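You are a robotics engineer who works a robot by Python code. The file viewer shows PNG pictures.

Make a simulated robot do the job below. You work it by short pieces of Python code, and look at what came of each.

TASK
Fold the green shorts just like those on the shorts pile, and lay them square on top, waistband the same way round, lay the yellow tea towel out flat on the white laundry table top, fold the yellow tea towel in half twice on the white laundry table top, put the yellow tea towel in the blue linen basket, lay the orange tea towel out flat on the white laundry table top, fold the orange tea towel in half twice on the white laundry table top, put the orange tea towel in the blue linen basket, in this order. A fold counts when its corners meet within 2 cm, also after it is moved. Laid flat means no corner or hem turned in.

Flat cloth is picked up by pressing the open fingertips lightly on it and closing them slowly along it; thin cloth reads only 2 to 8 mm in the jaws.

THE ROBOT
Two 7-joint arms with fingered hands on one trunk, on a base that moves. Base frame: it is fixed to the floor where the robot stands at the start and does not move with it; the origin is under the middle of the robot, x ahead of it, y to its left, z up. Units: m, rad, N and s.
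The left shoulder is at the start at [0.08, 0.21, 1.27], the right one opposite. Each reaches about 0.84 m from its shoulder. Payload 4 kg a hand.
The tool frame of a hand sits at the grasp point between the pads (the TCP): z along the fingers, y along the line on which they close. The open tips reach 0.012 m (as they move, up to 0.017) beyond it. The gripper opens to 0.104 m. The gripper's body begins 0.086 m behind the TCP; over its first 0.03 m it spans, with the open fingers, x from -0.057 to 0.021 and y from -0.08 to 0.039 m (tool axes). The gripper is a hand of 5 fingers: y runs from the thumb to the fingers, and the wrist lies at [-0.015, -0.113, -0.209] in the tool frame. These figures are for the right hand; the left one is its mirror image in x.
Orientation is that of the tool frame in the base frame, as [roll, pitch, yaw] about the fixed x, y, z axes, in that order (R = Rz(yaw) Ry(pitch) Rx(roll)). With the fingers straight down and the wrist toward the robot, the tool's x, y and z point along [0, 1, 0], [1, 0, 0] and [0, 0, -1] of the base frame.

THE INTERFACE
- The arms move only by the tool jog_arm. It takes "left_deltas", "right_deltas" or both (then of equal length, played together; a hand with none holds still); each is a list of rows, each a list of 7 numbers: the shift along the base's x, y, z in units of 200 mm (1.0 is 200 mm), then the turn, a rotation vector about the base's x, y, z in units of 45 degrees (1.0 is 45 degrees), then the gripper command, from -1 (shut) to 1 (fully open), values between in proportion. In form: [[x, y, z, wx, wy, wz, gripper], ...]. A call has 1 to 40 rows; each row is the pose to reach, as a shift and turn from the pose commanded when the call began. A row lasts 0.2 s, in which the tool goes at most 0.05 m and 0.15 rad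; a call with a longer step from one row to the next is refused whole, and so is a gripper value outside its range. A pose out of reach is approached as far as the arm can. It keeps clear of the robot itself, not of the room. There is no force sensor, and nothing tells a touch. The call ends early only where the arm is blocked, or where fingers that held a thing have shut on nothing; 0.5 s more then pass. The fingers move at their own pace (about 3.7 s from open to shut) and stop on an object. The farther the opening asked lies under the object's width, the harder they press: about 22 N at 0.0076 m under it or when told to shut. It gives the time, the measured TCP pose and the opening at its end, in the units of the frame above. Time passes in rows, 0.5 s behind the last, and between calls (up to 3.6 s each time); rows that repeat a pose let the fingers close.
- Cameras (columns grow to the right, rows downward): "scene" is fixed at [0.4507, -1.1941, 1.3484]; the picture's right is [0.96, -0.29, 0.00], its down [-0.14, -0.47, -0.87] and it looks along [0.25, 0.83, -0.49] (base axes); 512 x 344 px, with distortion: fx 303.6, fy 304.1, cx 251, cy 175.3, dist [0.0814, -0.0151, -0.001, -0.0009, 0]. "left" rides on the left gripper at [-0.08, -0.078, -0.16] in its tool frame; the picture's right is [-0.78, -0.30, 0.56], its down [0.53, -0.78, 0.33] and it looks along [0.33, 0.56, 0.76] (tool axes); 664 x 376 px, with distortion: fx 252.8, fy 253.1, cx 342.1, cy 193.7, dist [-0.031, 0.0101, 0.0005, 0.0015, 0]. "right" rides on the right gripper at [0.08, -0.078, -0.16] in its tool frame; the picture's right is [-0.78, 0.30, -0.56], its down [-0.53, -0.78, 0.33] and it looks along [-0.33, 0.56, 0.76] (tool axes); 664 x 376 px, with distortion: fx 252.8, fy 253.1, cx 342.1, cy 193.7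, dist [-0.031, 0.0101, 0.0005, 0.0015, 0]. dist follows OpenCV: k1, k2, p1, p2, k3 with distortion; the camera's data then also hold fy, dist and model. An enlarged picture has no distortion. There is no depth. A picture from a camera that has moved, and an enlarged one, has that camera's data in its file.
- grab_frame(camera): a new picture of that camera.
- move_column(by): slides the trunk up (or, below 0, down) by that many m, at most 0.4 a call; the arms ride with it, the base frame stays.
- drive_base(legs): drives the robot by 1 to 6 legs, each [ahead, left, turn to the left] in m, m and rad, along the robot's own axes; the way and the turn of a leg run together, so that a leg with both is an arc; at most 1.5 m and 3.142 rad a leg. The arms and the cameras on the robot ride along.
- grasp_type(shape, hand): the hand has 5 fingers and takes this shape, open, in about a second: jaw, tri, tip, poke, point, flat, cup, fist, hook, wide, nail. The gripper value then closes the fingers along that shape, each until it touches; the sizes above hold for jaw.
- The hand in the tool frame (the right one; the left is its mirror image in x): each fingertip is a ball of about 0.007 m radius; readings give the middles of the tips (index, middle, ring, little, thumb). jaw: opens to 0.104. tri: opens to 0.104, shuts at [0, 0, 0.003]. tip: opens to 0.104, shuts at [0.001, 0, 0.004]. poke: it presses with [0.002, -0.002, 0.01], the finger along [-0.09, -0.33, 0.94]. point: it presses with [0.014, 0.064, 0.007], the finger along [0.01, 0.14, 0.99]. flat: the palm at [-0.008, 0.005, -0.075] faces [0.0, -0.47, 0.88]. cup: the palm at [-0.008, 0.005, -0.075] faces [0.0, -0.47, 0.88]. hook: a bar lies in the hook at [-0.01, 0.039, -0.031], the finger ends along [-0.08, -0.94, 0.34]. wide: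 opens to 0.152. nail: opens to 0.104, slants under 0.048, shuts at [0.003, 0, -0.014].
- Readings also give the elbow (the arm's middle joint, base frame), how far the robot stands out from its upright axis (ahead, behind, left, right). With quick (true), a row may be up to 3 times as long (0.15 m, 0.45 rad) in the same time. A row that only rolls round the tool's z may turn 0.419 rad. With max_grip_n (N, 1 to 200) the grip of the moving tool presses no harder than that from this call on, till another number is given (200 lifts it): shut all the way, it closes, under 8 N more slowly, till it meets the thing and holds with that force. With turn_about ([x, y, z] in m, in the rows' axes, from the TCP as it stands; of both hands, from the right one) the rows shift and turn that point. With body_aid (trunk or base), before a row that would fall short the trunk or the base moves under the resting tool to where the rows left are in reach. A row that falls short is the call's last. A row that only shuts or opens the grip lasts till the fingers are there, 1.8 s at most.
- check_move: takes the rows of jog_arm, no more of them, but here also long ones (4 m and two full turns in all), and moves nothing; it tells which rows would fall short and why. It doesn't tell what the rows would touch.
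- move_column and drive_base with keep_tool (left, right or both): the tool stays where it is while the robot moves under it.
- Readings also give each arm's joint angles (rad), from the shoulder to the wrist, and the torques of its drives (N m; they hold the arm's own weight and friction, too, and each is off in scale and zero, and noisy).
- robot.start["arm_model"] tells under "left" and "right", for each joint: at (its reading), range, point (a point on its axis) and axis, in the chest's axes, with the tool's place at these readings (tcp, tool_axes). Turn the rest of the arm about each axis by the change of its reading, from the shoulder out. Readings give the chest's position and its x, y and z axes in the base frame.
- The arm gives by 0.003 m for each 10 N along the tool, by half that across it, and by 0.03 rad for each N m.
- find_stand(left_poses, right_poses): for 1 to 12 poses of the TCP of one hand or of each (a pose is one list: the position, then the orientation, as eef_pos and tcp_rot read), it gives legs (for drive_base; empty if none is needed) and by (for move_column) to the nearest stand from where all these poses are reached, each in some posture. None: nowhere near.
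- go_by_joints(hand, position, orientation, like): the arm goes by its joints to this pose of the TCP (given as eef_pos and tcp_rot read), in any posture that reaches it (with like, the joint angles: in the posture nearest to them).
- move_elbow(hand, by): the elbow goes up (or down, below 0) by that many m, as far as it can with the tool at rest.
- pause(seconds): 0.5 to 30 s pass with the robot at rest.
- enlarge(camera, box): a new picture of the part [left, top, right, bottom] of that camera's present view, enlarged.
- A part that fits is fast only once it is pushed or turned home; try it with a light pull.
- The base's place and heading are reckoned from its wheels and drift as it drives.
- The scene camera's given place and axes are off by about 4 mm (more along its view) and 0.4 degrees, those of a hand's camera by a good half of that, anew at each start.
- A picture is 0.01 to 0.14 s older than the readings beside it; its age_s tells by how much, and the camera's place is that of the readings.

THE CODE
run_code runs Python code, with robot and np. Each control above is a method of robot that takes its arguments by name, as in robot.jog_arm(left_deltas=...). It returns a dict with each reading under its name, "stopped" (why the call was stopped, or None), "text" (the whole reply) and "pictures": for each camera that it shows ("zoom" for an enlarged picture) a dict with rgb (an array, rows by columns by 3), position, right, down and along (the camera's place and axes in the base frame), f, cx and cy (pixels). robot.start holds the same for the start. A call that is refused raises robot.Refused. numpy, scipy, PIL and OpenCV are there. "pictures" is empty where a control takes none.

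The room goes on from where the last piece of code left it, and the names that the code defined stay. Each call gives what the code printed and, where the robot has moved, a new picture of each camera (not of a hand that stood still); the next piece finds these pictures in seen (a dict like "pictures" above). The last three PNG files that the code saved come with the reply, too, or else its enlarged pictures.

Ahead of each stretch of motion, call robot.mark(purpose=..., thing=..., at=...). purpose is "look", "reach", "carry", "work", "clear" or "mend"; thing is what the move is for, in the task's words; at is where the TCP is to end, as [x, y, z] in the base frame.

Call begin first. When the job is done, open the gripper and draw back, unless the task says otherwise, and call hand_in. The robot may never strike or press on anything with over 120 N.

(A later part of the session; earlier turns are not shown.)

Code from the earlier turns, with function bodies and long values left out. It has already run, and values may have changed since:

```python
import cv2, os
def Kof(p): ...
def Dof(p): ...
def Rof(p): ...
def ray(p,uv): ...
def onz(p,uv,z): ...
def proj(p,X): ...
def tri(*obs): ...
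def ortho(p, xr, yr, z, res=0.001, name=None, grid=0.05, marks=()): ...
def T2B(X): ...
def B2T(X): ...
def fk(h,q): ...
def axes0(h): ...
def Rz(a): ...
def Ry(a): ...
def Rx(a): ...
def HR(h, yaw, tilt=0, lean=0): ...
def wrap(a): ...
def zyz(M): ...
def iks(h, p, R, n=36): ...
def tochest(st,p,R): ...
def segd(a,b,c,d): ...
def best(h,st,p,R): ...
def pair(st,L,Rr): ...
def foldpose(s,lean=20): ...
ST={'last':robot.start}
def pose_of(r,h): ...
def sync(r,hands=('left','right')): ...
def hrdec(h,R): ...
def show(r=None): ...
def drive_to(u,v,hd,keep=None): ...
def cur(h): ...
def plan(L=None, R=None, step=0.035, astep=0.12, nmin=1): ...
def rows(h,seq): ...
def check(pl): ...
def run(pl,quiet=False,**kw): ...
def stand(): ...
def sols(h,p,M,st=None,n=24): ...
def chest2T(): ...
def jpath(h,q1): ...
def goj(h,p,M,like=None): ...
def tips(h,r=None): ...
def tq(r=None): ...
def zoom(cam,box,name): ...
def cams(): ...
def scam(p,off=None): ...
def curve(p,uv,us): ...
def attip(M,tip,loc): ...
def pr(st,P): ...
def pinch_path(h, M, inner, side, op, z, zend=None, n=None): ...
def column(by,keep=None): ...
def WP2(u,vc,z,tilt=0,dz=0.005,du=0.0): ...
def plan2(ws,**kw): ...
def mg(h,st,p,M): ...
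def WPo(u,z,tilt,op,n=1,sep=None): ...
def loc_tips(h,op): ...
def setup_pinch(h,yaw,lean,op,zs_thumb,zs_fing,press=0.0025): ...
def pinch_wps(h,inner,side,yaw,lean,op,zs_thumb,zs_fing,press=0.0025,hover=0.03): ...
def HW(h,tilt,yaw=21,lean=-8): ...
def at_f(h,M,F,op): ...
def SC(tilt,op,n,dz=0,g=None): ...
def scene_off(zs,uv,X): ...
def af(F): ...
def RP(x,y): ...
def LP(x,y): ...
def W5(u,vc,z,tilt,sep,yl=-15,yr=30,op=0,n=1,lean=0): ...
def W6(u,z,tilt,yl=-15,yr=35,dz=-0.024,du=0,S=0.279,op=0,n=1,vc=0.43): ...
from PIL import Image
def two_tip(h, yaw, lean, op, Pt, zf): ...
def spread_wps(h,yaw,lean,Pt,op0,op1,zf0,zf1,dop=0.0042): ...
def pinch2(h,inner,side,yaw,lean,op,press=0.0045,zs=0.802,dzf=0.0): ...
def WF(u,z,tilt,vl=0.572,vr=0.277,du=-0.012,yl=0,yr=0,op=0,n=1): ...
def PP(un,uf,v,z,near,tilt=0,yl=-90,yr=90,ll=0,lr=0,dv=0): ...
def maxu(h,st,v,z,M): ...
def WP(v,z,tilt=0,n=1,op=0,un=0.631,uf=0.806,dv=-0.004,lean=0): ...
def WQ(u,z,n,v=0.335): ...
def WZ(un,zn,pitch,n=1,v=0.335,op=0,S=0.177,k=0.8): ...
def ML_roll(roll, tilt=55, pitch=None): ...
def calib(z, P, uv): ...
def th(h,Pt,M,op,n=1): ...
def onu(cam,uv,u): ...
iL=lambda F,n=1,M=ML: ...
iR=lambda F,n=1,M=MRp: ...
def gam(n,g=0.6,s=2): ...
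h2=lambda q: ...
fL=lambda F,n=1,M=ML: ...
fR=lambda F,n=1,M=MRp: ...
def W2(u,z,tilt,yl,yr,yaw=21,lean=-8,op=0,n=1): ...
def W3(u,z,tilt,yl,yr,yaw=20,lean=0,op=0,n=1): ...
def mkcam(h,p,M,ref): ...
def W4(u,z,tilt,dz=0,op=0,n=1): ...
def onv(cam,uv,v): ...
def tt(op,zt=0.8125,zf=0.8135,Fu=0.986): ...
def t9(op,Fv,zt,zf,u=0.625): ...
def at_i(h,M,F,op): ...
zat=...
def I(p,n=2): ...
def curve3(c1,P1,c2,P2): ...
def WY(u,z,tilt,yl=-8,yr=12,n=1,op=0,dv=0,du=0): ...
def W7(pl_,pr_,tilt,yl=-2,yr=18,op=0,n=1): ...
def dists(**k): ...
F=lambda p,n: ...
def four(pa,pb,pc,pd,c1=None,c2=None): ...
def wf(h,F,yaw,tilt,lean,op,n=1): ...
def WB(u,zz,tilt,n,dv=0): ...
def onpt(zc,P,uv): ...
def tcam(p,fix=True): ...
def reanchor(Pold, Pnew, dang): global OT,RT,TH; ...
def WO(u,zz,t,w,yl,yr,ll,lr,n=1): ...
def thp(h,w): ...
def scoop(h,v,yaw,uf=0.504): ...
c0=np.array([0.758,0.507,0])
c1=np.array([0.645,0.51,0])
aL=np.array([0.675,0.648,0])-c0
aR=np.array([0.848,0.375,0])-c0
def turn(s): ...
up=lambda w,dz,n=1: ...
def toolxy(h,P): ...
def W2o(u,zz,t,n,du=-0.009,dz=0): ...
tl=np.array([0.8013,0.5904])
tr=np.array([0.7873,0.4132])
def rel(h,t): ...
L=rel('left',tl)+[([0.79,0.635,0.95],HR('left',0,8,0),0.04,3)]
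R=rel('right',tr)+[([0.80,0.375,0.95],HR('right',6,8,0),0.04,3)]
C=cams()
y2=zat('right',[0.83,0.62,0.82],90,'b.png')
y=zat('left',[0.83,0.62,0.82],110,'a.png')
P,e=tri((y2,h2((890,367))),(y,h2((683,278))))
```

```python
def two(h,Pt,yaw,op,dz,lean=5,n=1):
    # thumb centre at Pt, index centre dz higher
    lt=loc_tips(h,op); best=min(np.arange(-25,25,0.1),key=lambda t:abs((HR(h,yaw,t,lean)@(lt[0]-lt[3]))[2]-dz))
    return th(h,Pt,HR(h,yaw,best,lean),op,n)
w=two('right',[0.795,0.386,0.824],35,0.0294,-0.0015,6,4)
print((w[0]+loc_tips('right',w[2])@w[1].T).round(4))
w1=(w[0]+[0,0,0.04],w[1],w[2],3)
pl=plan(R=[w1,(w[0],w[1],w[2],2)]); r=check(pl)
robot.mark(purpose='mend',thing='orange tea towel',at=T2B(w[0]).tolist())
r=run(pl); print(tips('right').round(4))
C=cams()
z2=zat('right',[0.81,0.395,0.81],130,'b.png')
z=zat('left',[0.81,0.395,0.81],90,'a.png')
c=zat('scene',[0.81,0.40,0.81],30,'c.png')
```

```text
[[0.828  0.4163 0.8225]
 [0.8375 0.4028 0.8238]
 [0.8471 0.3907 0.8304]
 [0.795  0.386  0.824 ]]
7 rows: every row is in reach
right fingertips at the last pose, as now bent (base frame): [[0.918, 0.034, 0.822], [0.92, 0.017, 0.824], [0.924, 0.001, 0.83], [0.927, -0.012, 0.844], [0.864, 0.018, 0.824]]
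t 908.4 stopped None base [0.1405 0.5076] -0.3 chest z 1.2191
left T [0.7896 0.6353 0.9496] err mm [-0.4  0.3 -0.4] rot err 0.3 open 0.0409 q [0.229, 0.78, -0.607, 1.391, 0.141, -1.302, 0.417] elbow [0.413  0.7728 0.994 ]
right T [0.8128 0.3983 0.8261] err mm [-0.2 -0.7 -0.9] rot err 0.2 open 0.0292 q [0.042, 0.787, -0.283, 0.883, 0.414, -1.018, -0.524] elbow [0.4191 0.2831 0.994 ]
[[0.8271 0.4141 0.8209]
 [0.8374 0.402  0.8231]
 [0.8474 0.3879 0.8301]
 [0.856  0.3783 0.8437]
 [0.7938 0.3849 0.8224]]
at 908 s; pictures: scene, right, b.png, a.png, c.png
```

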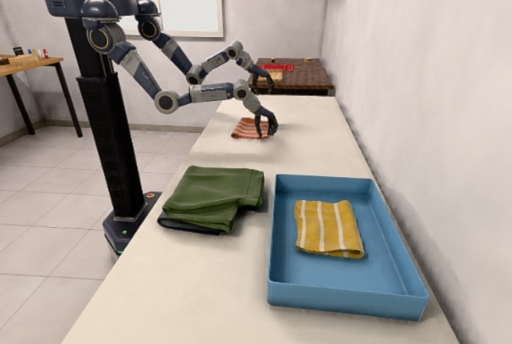

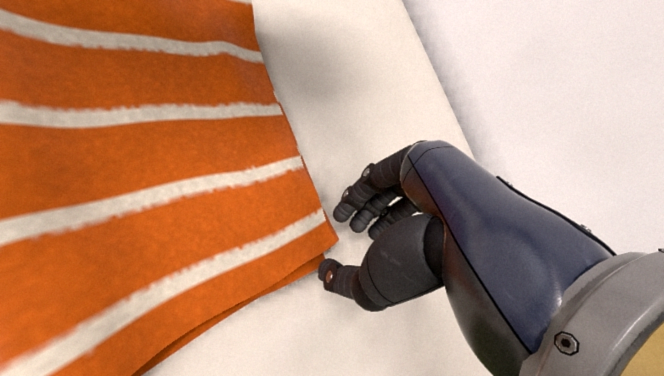

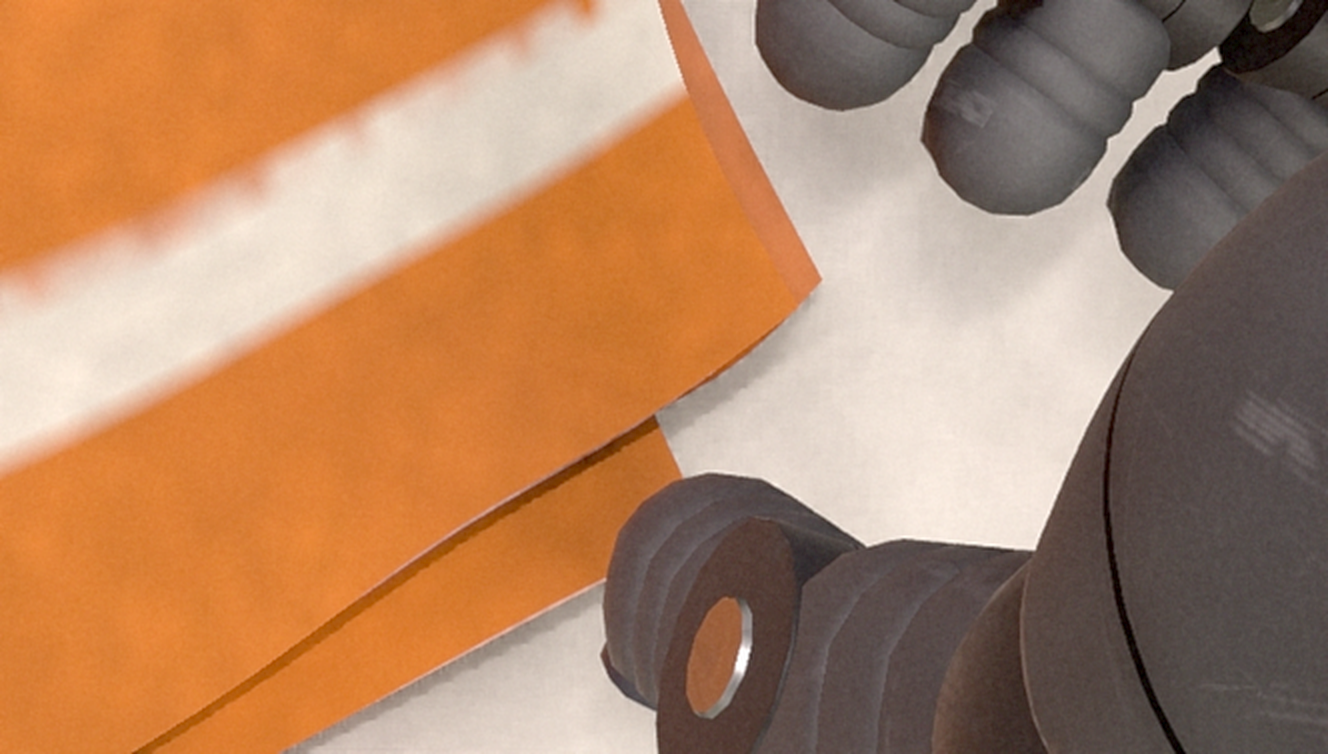

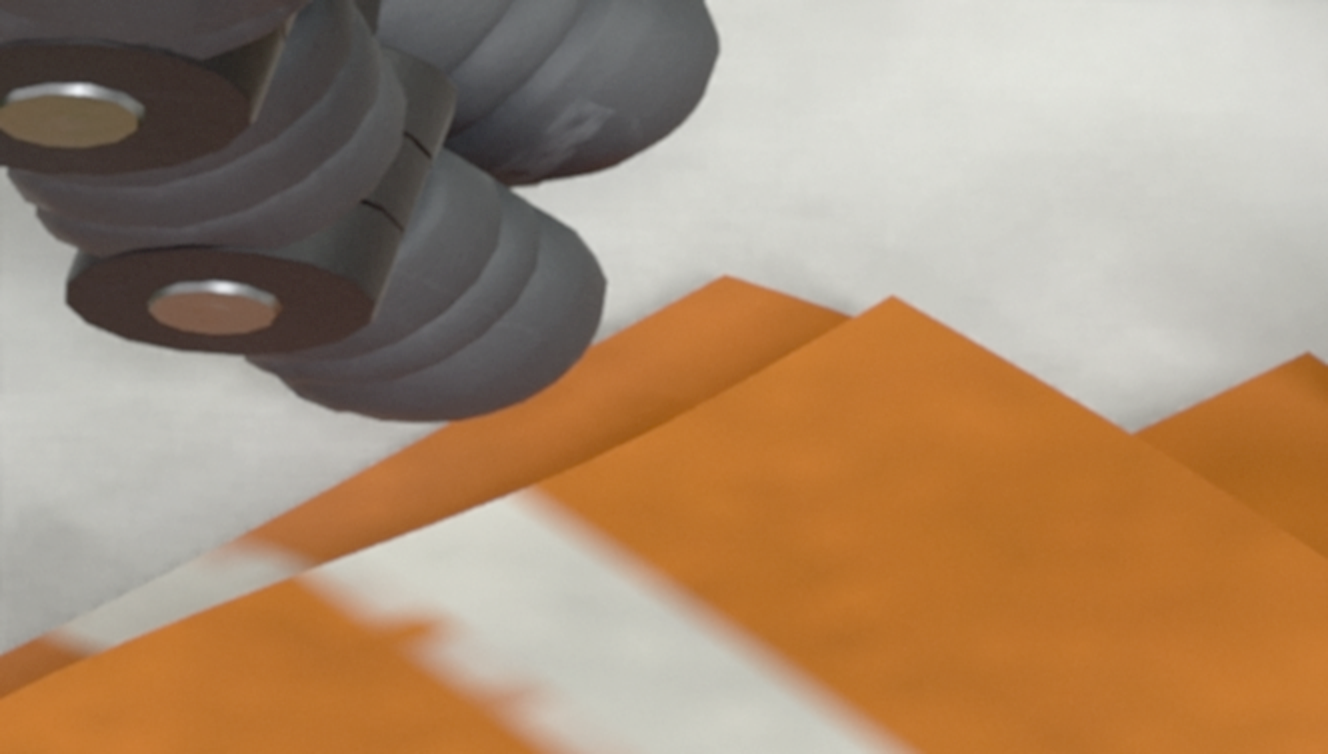

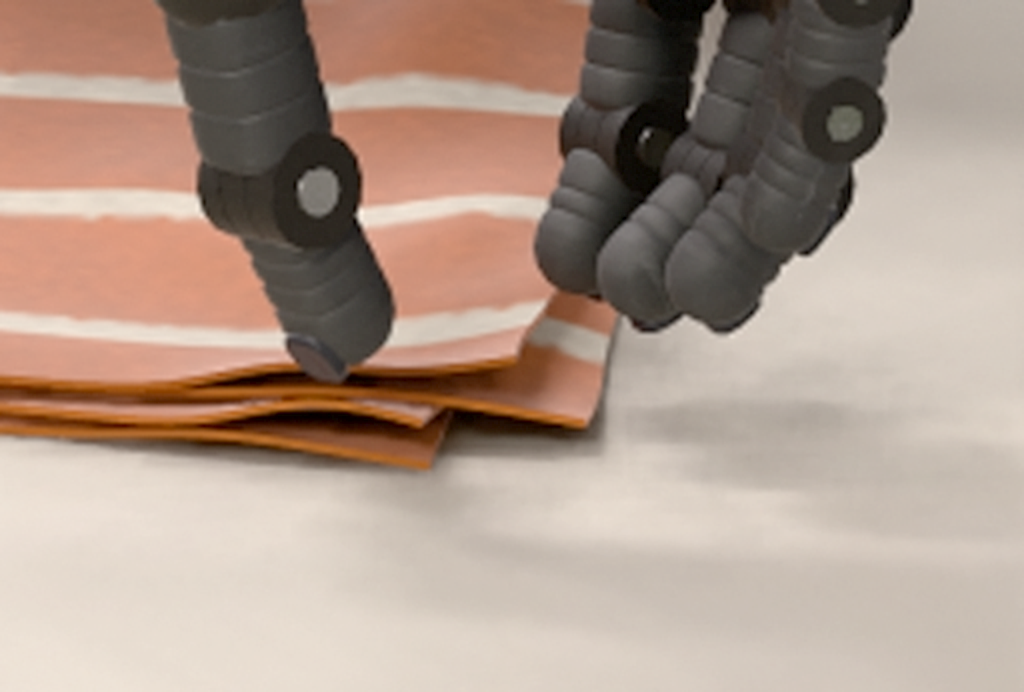

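```python
tp=tips('right')
def mark_im(zc,name,pts,out):
    im=np.array(Image.open(name).convert('RGB'))
    for P,col in pts:
        q=proj(zc,P)[0]*2; cv2.circle(im,(int(q[0]),int(q[1])),6,col,2)
    Image.fromarray(im).save(out)
pts=[(tp[0],(0,255,0)),(tp[1],(0,255,0)),(tp[4],(0,255,0)),([*tp[0][:2],0.805],(0,0,255)),([*tp[4][:2],0.807],(0,0,255))]
mark_im(z2,'b.png',pts,'b.png'); mark_im(z,'a.png',pts,'a.png'); mark_im(c,'c.png',pts,'c.png')
for n,q,zz in(('B',(821,279),0.806),('Cin',(656,415),0.808),('Cedge',(605,578),0.810),('Cedge2',(400,690),0.809),('Aedge',(500,500),0.815)): print(n,onz(z2,h2(q),zz).round(4))
```

```text
B [0.831  0.3946 0.806 ]
Cin [0.8084 0.3933 0.808 ]
Cedge [0.7967 0.3856 0.81  ]
Cedge2 [0.7784 0.3875 0.809 ]
Aedge [0.7884 0.3962 0.815 ]
at 908 s; pictures: b.png, a.png, c.png
```

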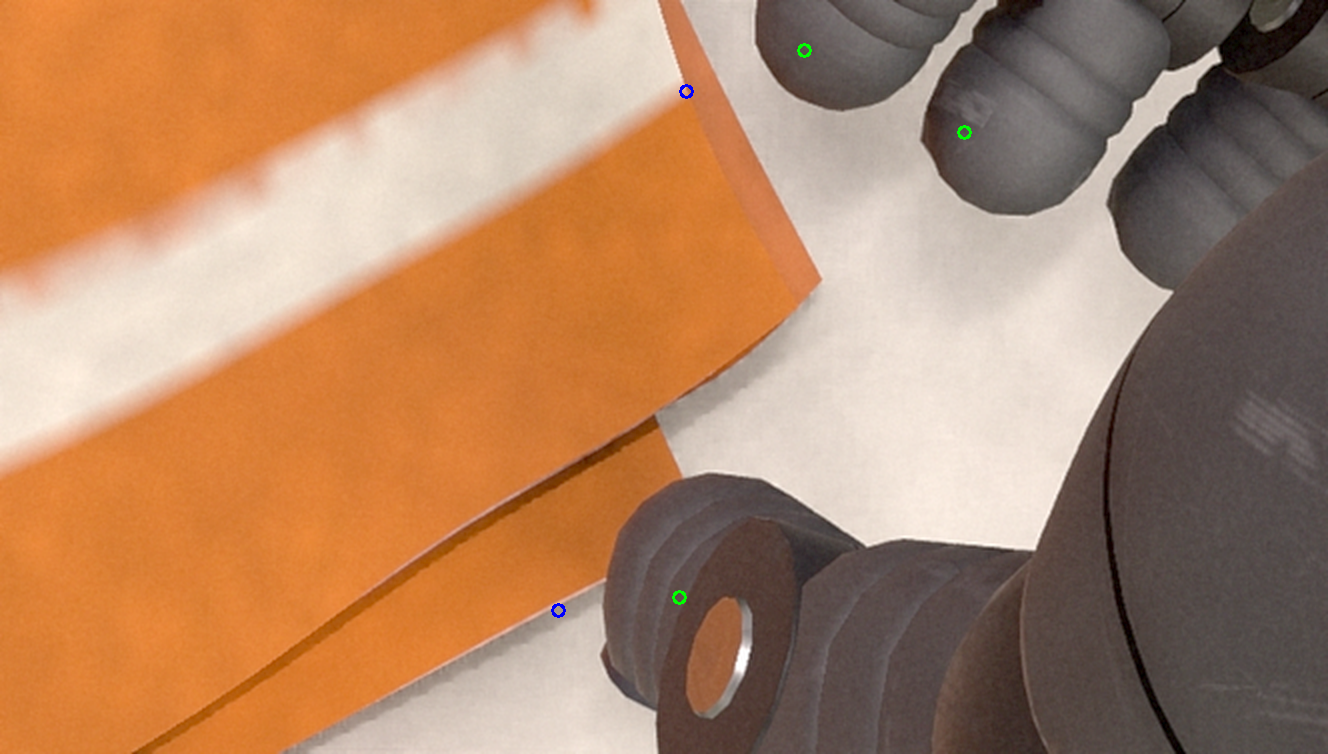

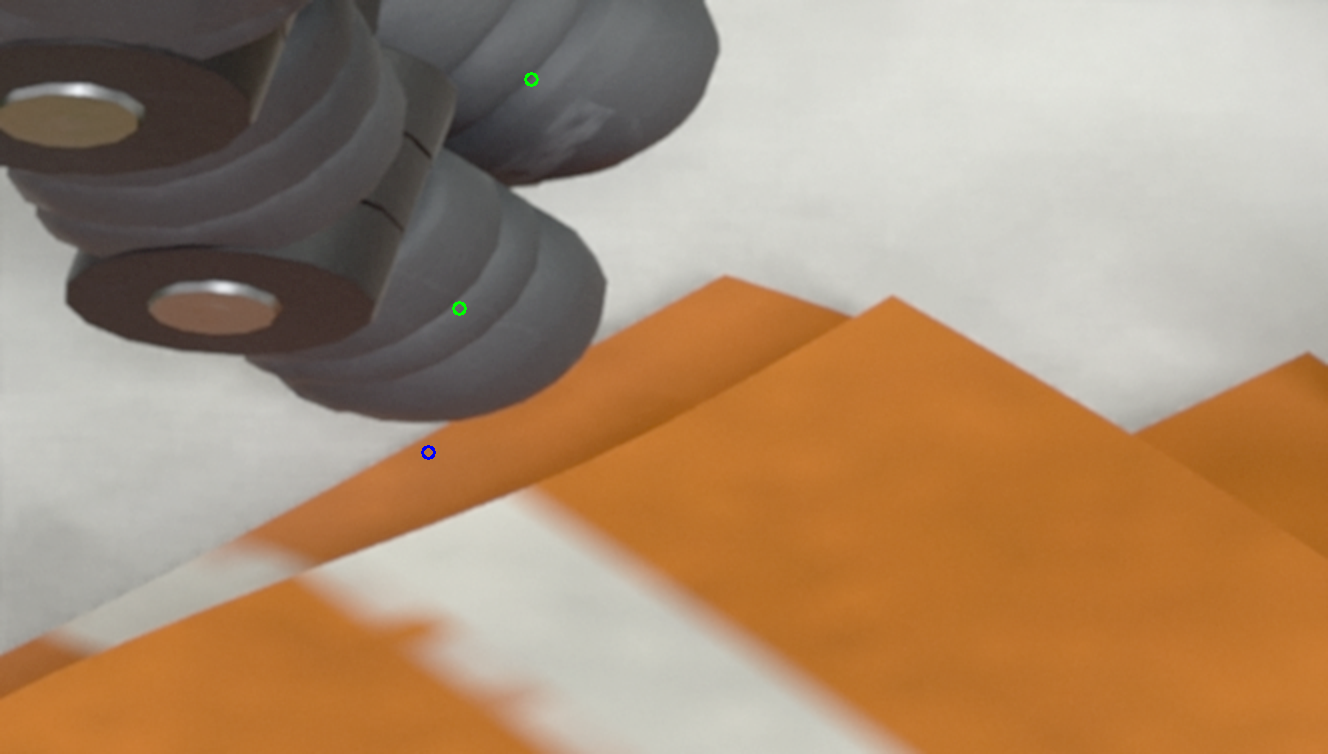

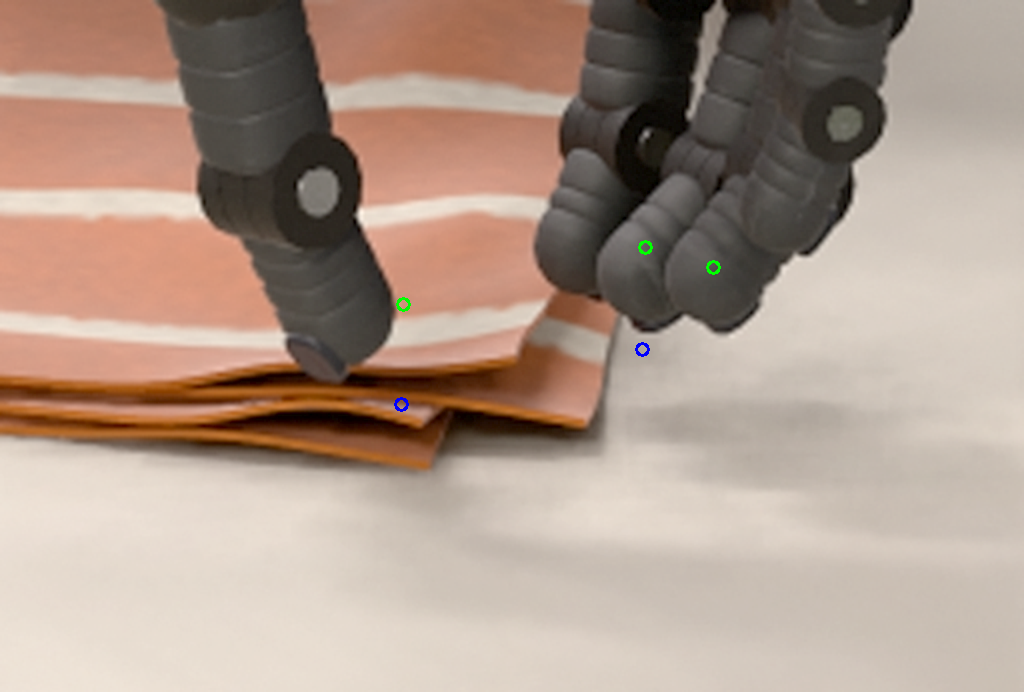

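```python
W=[two('right',[0.7955,0.3885,0.818],34,0.0294,-0.0015,6,1),two('right',[0.7955,0.3885,0.8105],34,0.0294,-0.0015,6,2),two('right',[0.7955,0.3885,0.8105],34,0.0294,-0.0015,6,1),
   two('right',[0.8025,0.390,0.8105],40,0.0164,-0.0015,6,8),two('right',[0.8025,0.390,0.8105],40,0.0164,-0.0015,6,1)]
for w in W: print((w[0]+loc_tips('right',w[2])@w[1].T).round(4).tolist())
robot.mark(purpose='mend',thing='orange tea towel',at=T2B(W[-1][0]).tolist())
r=run(plan(R=W)); print(tips('right').round(4))
C=cams()
z2=zat('right',[0.80,0.40,0.81],170,'b.png')
z=zat('left',[0.81,0.395,0.81],90,'a.png')
c=zat('scene',[0.74,0.40,0.81],50,'c.png')
```

```text
[[0.829, 0.4182, 0.8165], [0.8382, 0.4045, 0.8178], [0.8476, 0.3923, 0.8244], [0.7955, 0.3885, 0.818]]
[[0.829, 0.4182, 0.809], [0.8382, 0.4045, 0.8103], [0.8476, 0.3923, 0.8169], [0.7955, 0.3885, 0.8105]]
[[0.829, 0.4182, 0.809], [0.8382, 0.4045, 0.8103], [0.8476, 0.3923, 0.8169], [0.7955, 0.3885, 0.8105]]
[[0.8228, 0.4147, 0.809], [0.8334, 0.4021, 0.8103], [0.844, 0.3909, 0.8169], [0.8025, 0.39, 0.8105]]
[[0.8228, 0.4147, 0.809], [0.8334, 0.4021, 0.8103], [0.844, 0.3909, 0.8169], [0.8025, 0.39, 0.8105]]
t 911.3 stopped None base [0.1405 0.5076] -0.3 chest z 1.2191
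left T [0.7896 0.6354 0.9497] err mm [-0.4  0.4 -0.3] rot err 0.2 open 0.0409 q [0.229, 0.78, -0.607, 1.391, 0.141, -1.302, 0.417] elbow [0.413  0.7728 0.994 ]
right T [0.8147 0.4002 0.8136] err mm [ 0.3 -0.2  0.1] rot err 0.2 open 0.0163 q [0.045, 0.812, -0.279, 0.799, 0.499, -0.993, -0.67] elbow [0.424 0.282 0.999]
[[0.823  0.4145 0.8088]
 [0.8335 0.4007 0.8121]
 [0.8441 0.3886 0.8167]
 [0.8546 0.3812 0.8311]
 [0.8035 0.3897 0.8104]]
at 911 s; pictures: scene, right, b.png, a.png, c.png
```

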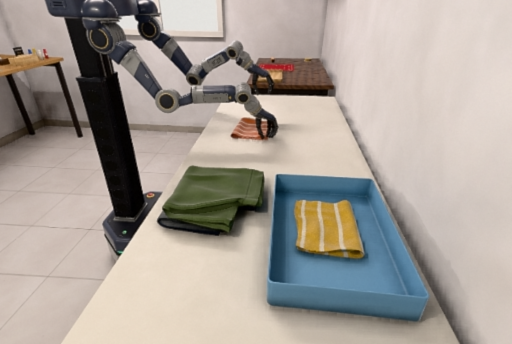

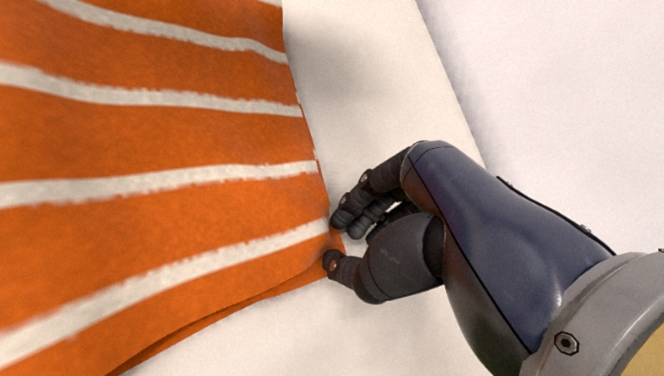

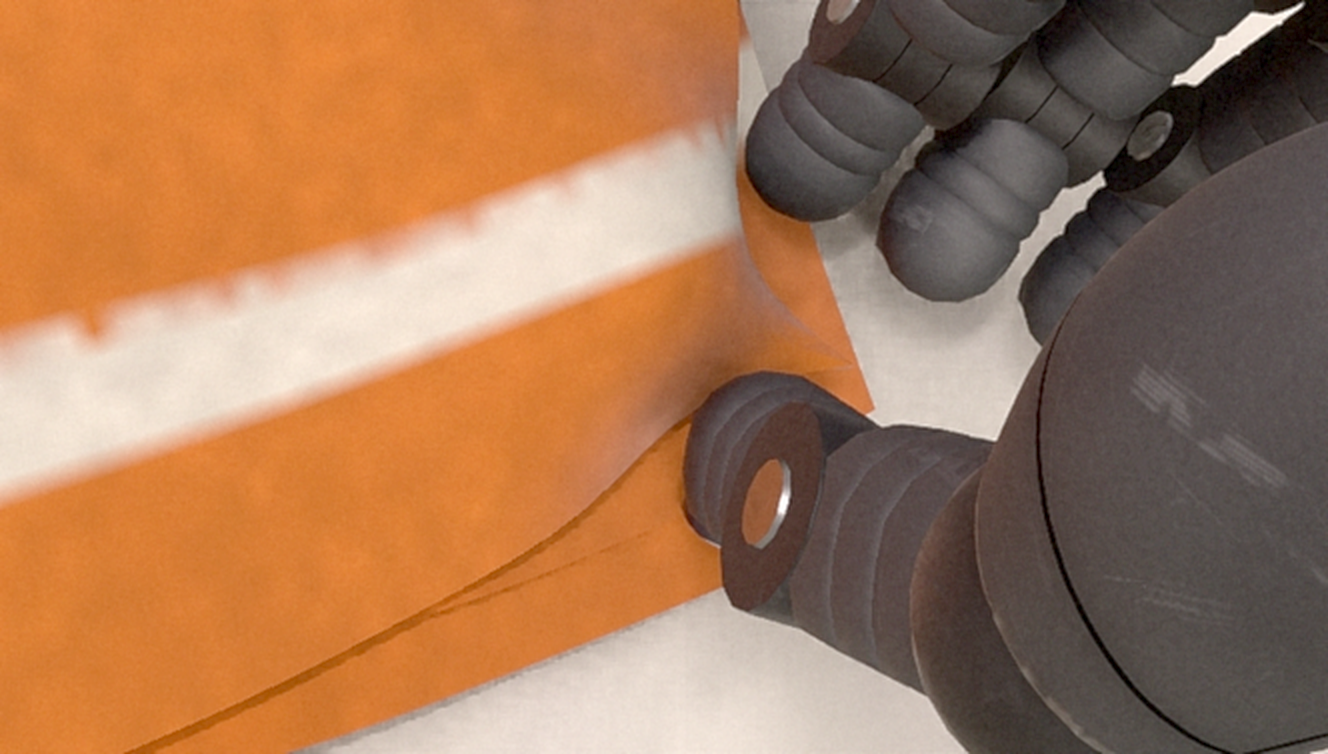

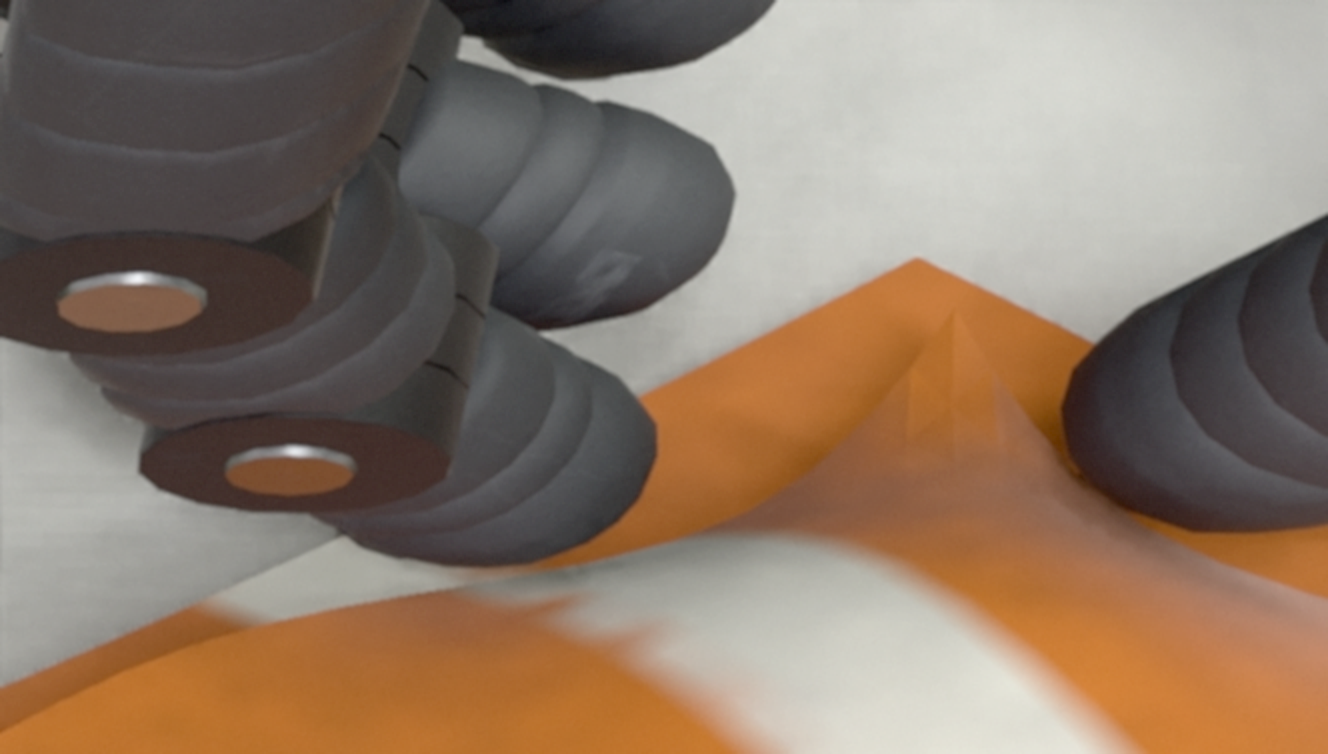

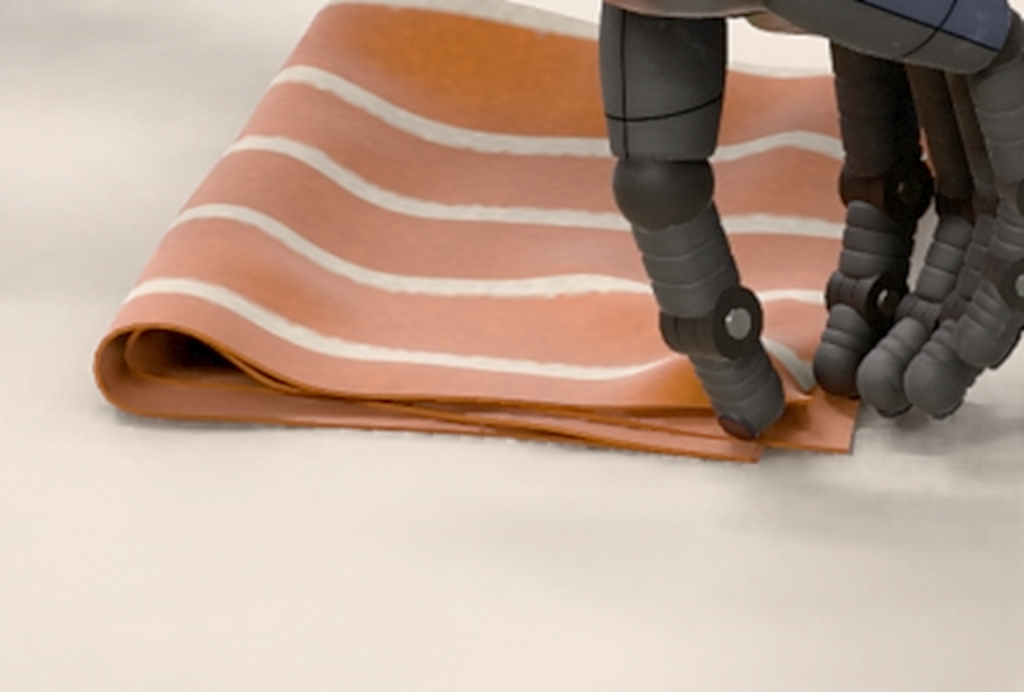

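```python
c=zat('scene',[0.80,0.39,0.81],20,'c.png')
for n,pr,pl_ in(('B',(873,408),(918,258)),('A',(853,366),(957,312))):
    P,e=tri((z2,h2(pr)),(z,h2(pl_))); print(n,P.round(4),e)
ortho(C['right'],(0.70,0.86),(0.34,0.50),0.805,0.0002,'b.png',0.01);
print(ST['last']['text'])
```

```text
B [0.825  0.3876 0.8038] [0.0015, 0.0015]
A [0.8166 0.3944 0.8131] [0.0015, 0.0015]
time: 911.3
left_eef_pos: [0.9684, 0.2485, 0.9497]
left_tcp_rot: [3.0, 0.003, 1.141]
left_opening: 0.0409
left_shape: jaw
left_fingertips: [[-0.0058, 0.0276, 0.0043], [0.0115, 0.0273, 0.0046], [0.0276, 0.0276, 0.0003], [0.0435, 0.0294, -0.0119], [-0.0003, -0.0285, 0.0035]]
left_joint angles: [0.229, 0.78, -0.607, 1.391, 0.141, -1.302, 0.417]
left_joint torques: [0.16, 13.57, 2.16, 5.15, -0.5, 0.86, -0.03]
left_elbow: [0.683, 0.53, 0.994]
right_eef_pos: [0.8934, 0.0241, 0.8136]
right_tcp_rot: [3.136, 0.103, 1.842]
right_opening: 0.0163
right_shape: jaw
right_fingertips: [[0.006, 0.0156, 0.0043], [-0.0115, 0.0147, 0.0028], [-0.028, 0.0151, -0.0001], [-0.0418, 0.0184, -0.0132], [-0.0005, -0.0153, 0.0032]]
right_joint angles: [0.045, 0.812, -0.279, 0.799, 0.499, -0.993, -0.67]
right_joint torques: [0.07, 13.5, 1.12, 5.57, 0.19, 0.55, 0.0]
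right_elbow: [0.489, 0.079, 0.999]
right joints allow a turn about the tool's z of: [1.745, -0.524]
trunk travel left (down, up): [-0.594, 0.246]
robot x, y, heading: [0.3249, 0.402, -0.434]
stands out: [0.74, 0.27, 0.33, 0.28]
chest position: [0.3285, 0.4004, 1.2191]
chest axes: [[0.9085, -0.4178, -0.0031], [0.4178, 0.9085, -0.0002], [0.0029, -0.0011, 1.0]]
at 911 s; pictures: c.png, b.png
```

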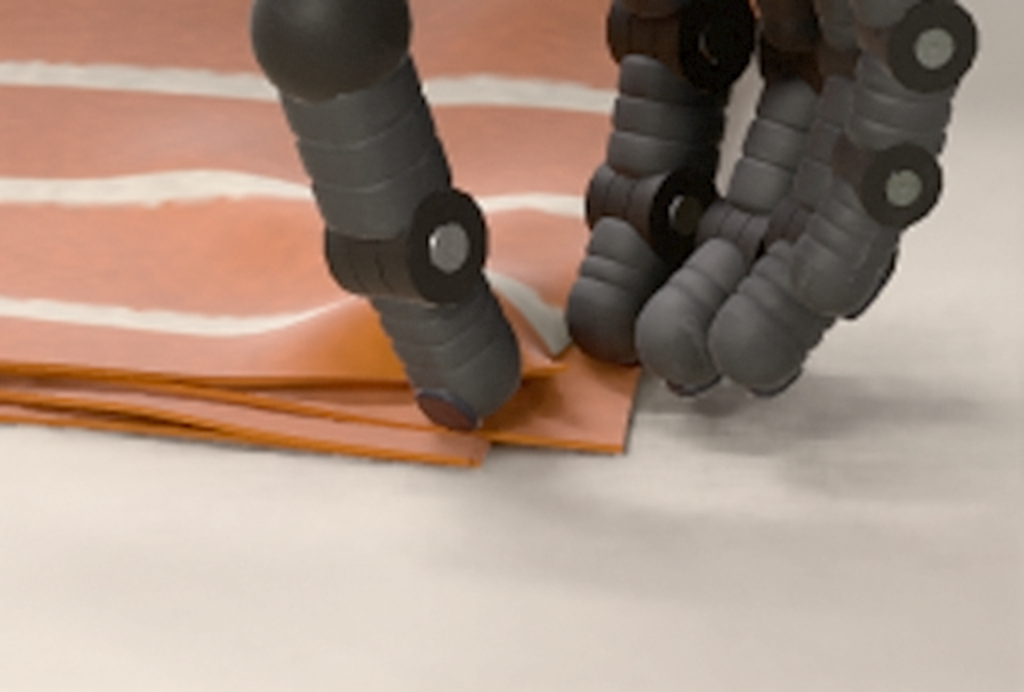

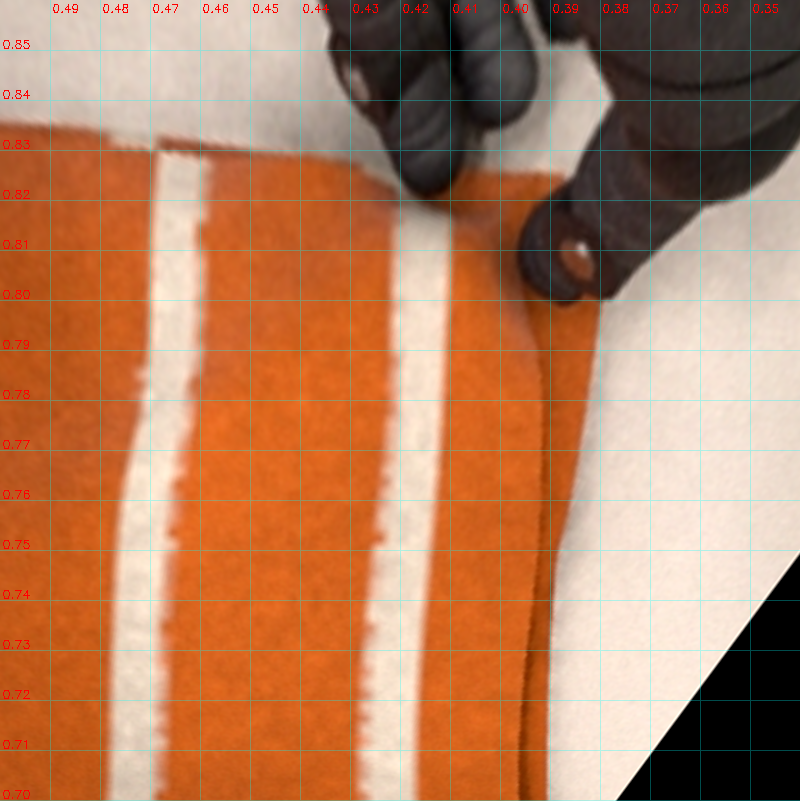

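```python
from scipy.optimize import least_squares
def it(h,I,Tb,lean=6,n=1):
    I=np.array(I,float); Tb=np.array(Tb,float)
    def f(x):
        lt=loc_tips(h,x[2]); return (HR(h,x[0],x[1],lean)@(lt[0]-lt[3])-(I-Tb))*1000
    x=least_squares(f,[30,0,0.03],x_scale=[1,1,0.001]).x
    return th(h,Tb,HR(h,x[0],x[1],lean),float(x[2]),n),x
I=[0.8228,0.4147,0.8082]
S=[([0.8,0.3875,0.8155],1),([0.789,0.3832,0.8135],4),([0.789,0.3832,0.8072],2),([0.789,0.3832,0.8072],1),([0.796,0.3832,0.8072],3),([0.803,0.3832,0.8072],3),([0.803,0.3832,0.8072],1)]
W=[]
for Tb,n in S:
    w,x=it('right',I,Tb,6,n); W.append(w); print(x.round(4),(w[0]+loc_tips('right',w[2])@w[1].T)[1].round(4))
pl=plan(R=W); r=check(pl)
if 'every row' in r['text']:
    robot.mark(purpose='mend',thing='orange tea towel',at=T2B(W[-1][0]).tolist())
    r=run(pl); print(tips('right').round(4))
C=cams()
z2=zat('right',[0.80,0.40,0.81],170,'b.png')
z=zat('left',[0.81,0.395,0.81],90,'a.png')
c=zat('scene',[0.74,0.40,0.81],44,'c.png')
```

```text
[40.5384 -9.0205  0.0207] [0.8337 0.4023 0.8095]
[35.706  -4.4586  0.0311] [0.8325 0.4014 0.8095]
[35.706   3.4017  0.0308] [0.8323 0.4013 0.8095]
[35.706   3.4017  0.0308] [0.8323 0.4013 0.8095]
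[41.4744  3.8078  0.0259] [0.8336 0.4023 0.8095]
[48.7981  4.2429  0.0217] [0.8351 0.4038 0.8095]
[48.7981  4.2429  0.0217] [0.8351 0.4038 0.8095]
16 rows: every row is in reach
right fingertips at the last pose, as now bent (base frame): [[0.903, 0.032, 0.808], [0.91, 0.017, 0.81], [0.918, 0.002, 0.815], [0.924, -0.009, 0.83], [0.878, 0.015, 0.807]]
t 915.0 stopped None base [0.1405 0.5076] -0.3 chest z 1.2191
left T [0.7895 0.6355 0.9497] err mm [-0.5  0.5 -0.3] rot err 0.2 open 0.0409 q [0.229, 0.78, -0.607, 1.389, 0.141, -1.302, 0.417] elbow [0.413  0.7728 0.994 ]
right T [0.8153 0.3965 0.8134] err mm [ 0.6 -0.5  2. ] rot err 0.2 open 0.0221 q [0.089, 0.815, -0.264, 0.763, 0.681, -0.995, -0.941] elbow [0.4237 0.2731 0.999 ]
[[0.8239 0.4149 0.8098]
 [0.8362 0.4027 0.8117]
 [0.8478 0.3904 0.8163]
 [0.8587 0.3839 0.8326]
 [0.8035 0.3823 0.8081]]
at 915 s; pictures: scene, right, b.png, a.png, c.png
```

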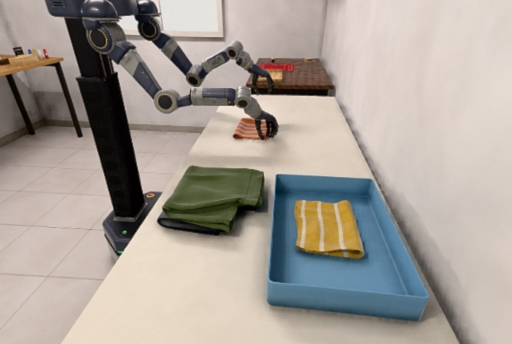

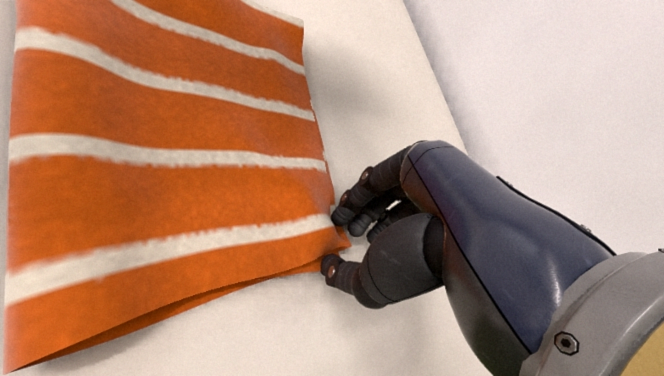

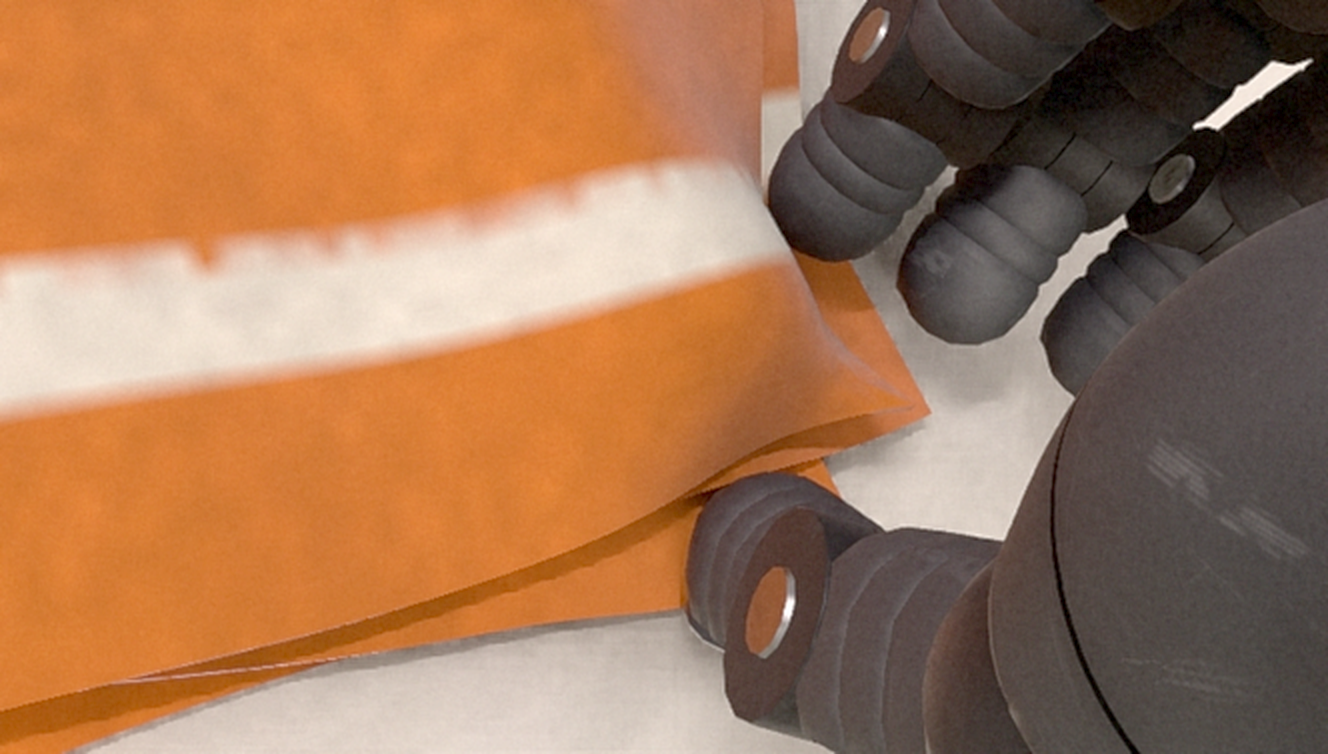

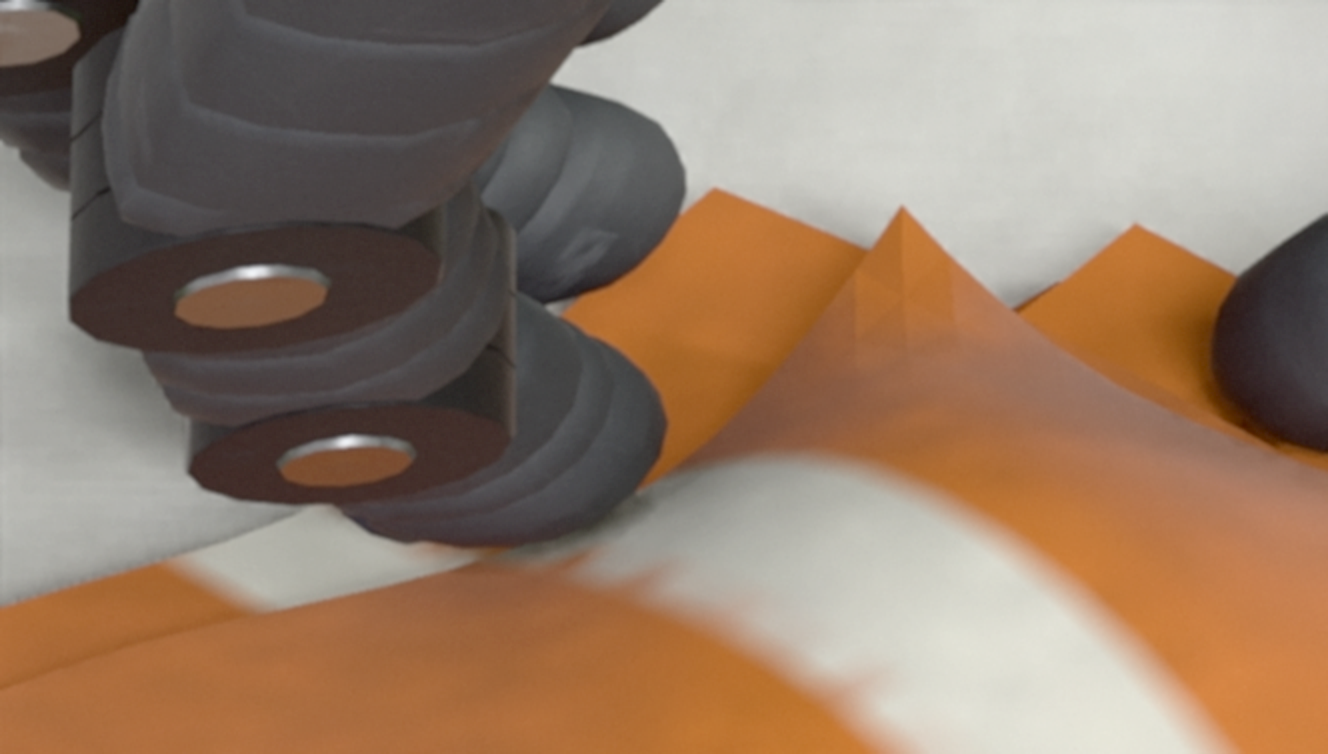

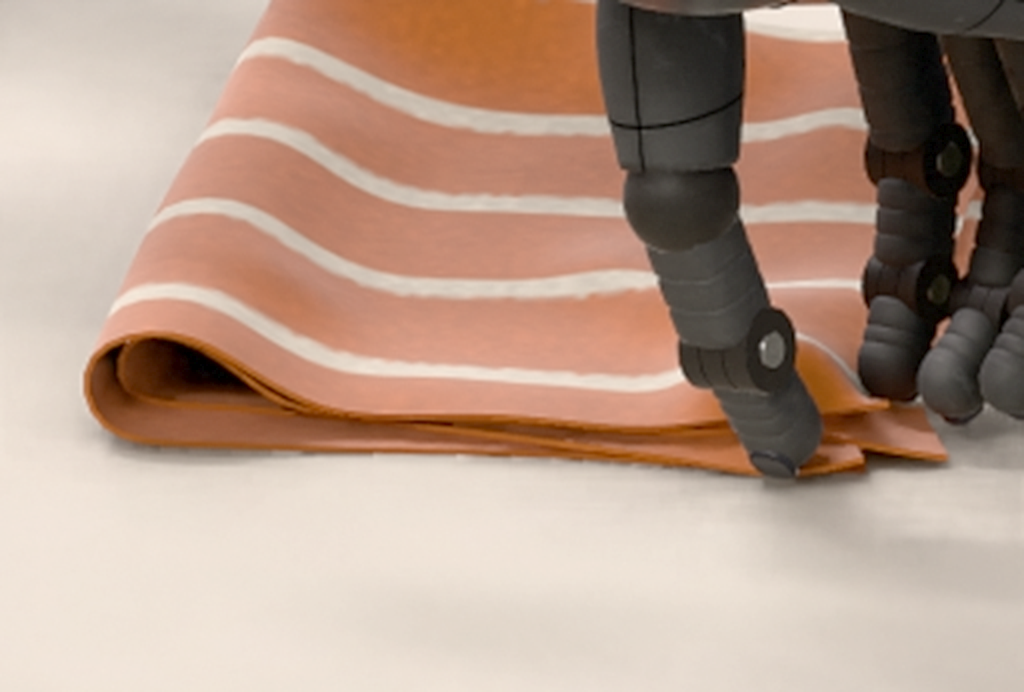

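```python
for n,pr,pl_ in(('B',(931,412),(715,189)),('A',(915,408),(903,206))):
    P,e=tri((z2,h2(pr)),(z,h2(pl_))); print(n,P.round(4),e)
print('C',onz(z,h2((1136,225)),0.803))
ortho(C['right'],(0.62,0.88),(0.34,0.66),0.805,0.0003,'b.png',0.01);
```

```text
B [0.8353 0.3906 0.8047] [0.0016, 0.0016]
A [0.8237 0.3917 0.8144] [0.0015, 0.0015]
C [0.8194 0.381  0.803 ]
at 915 s; pictures: b.png
```

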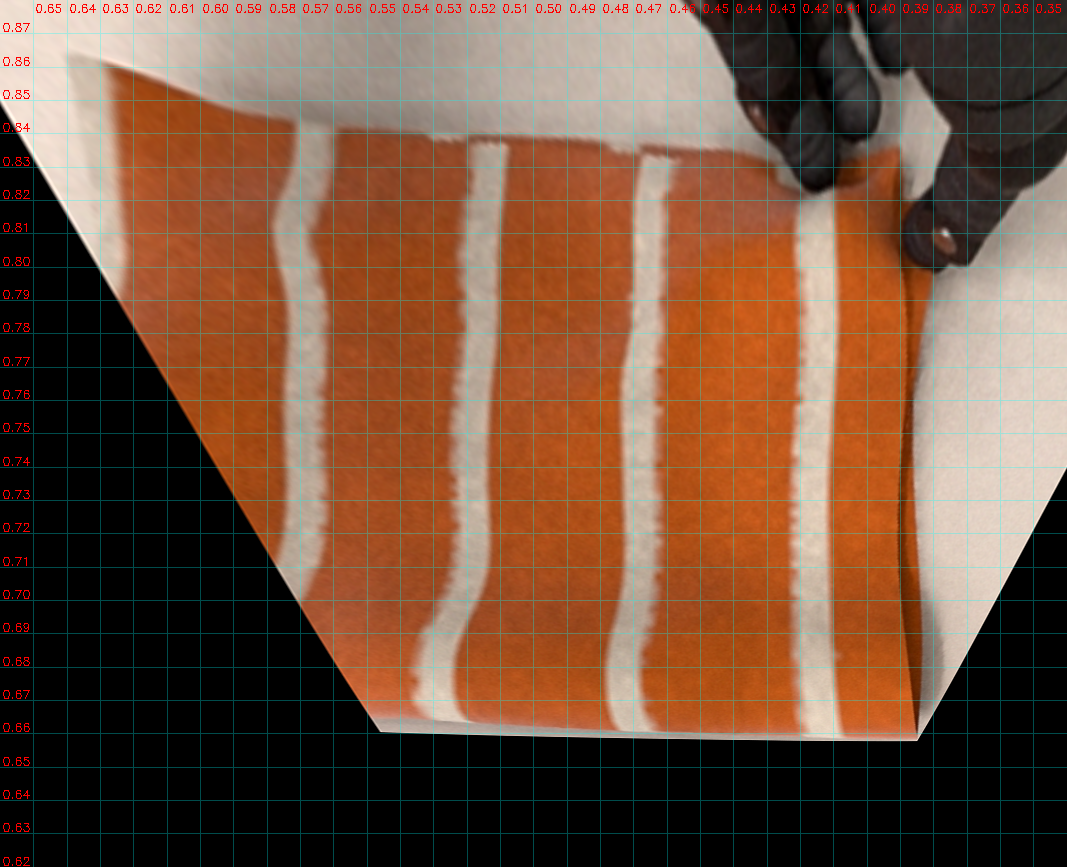

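```python
print(c0,c1,aL,aR)
p,M,g=cur('right')
R=[(p+[0,0,0.008],M,g,2),(p+[0,-0.005,0.04],M,g,1),([0.79,0.385,0.92],HR('right',42,12,0),0.04,3)]
p,M,g=cur('left')
L=[(p,M,g,2),(p,M,g,1),([0.73,0.64,0.94],HR('left',10,12,0),0.04,3)]
robot.mark(purpose='clear',thing='orange tea towel',at=T2B(R[-1][0]).tolist())
r=run(plan(L=L,R=R))
C=cams()
z2=zat('right',[0.82,0.39,0.81],110,'b.png')
z=zat('left',[0.82,0.39,0.81],80,'a.png')
c=zat('scene',[0.74,0.45,0.81],60,'c.png')
```

```text
[0.758 0.507 0.   ] [0.645 0.51  0.   ] [-0.083  0.141  0.   ] [ 0.09  -0.132  0.   ]
t 916.8 stopped None base [0.1405 0.5076] -0.3 chest z 1.2189
left T [0.7302 0.6402 0.9399] err mm [ 0.2  0.2 -0.1] rot err 0.2 open 0.0409 q [0.243, 0.56, -0.663, 1.665, -0.145, -1.398, 0.616] elbow [0.3599 0.7639 0.957 ]
right T [0.7898 0.3844 0.9192] err mm [-0.2 -0.6 -0.8] rot err 0.2 open 0.0398 q [0.185, 0.745, -0.227, 1.176, 0.702, -1.232, -0.7] elbow [0.4056 0.2571 0.985 ]
at 917 s; pictures: scene, right, left, b.png, a.png, c.png
```

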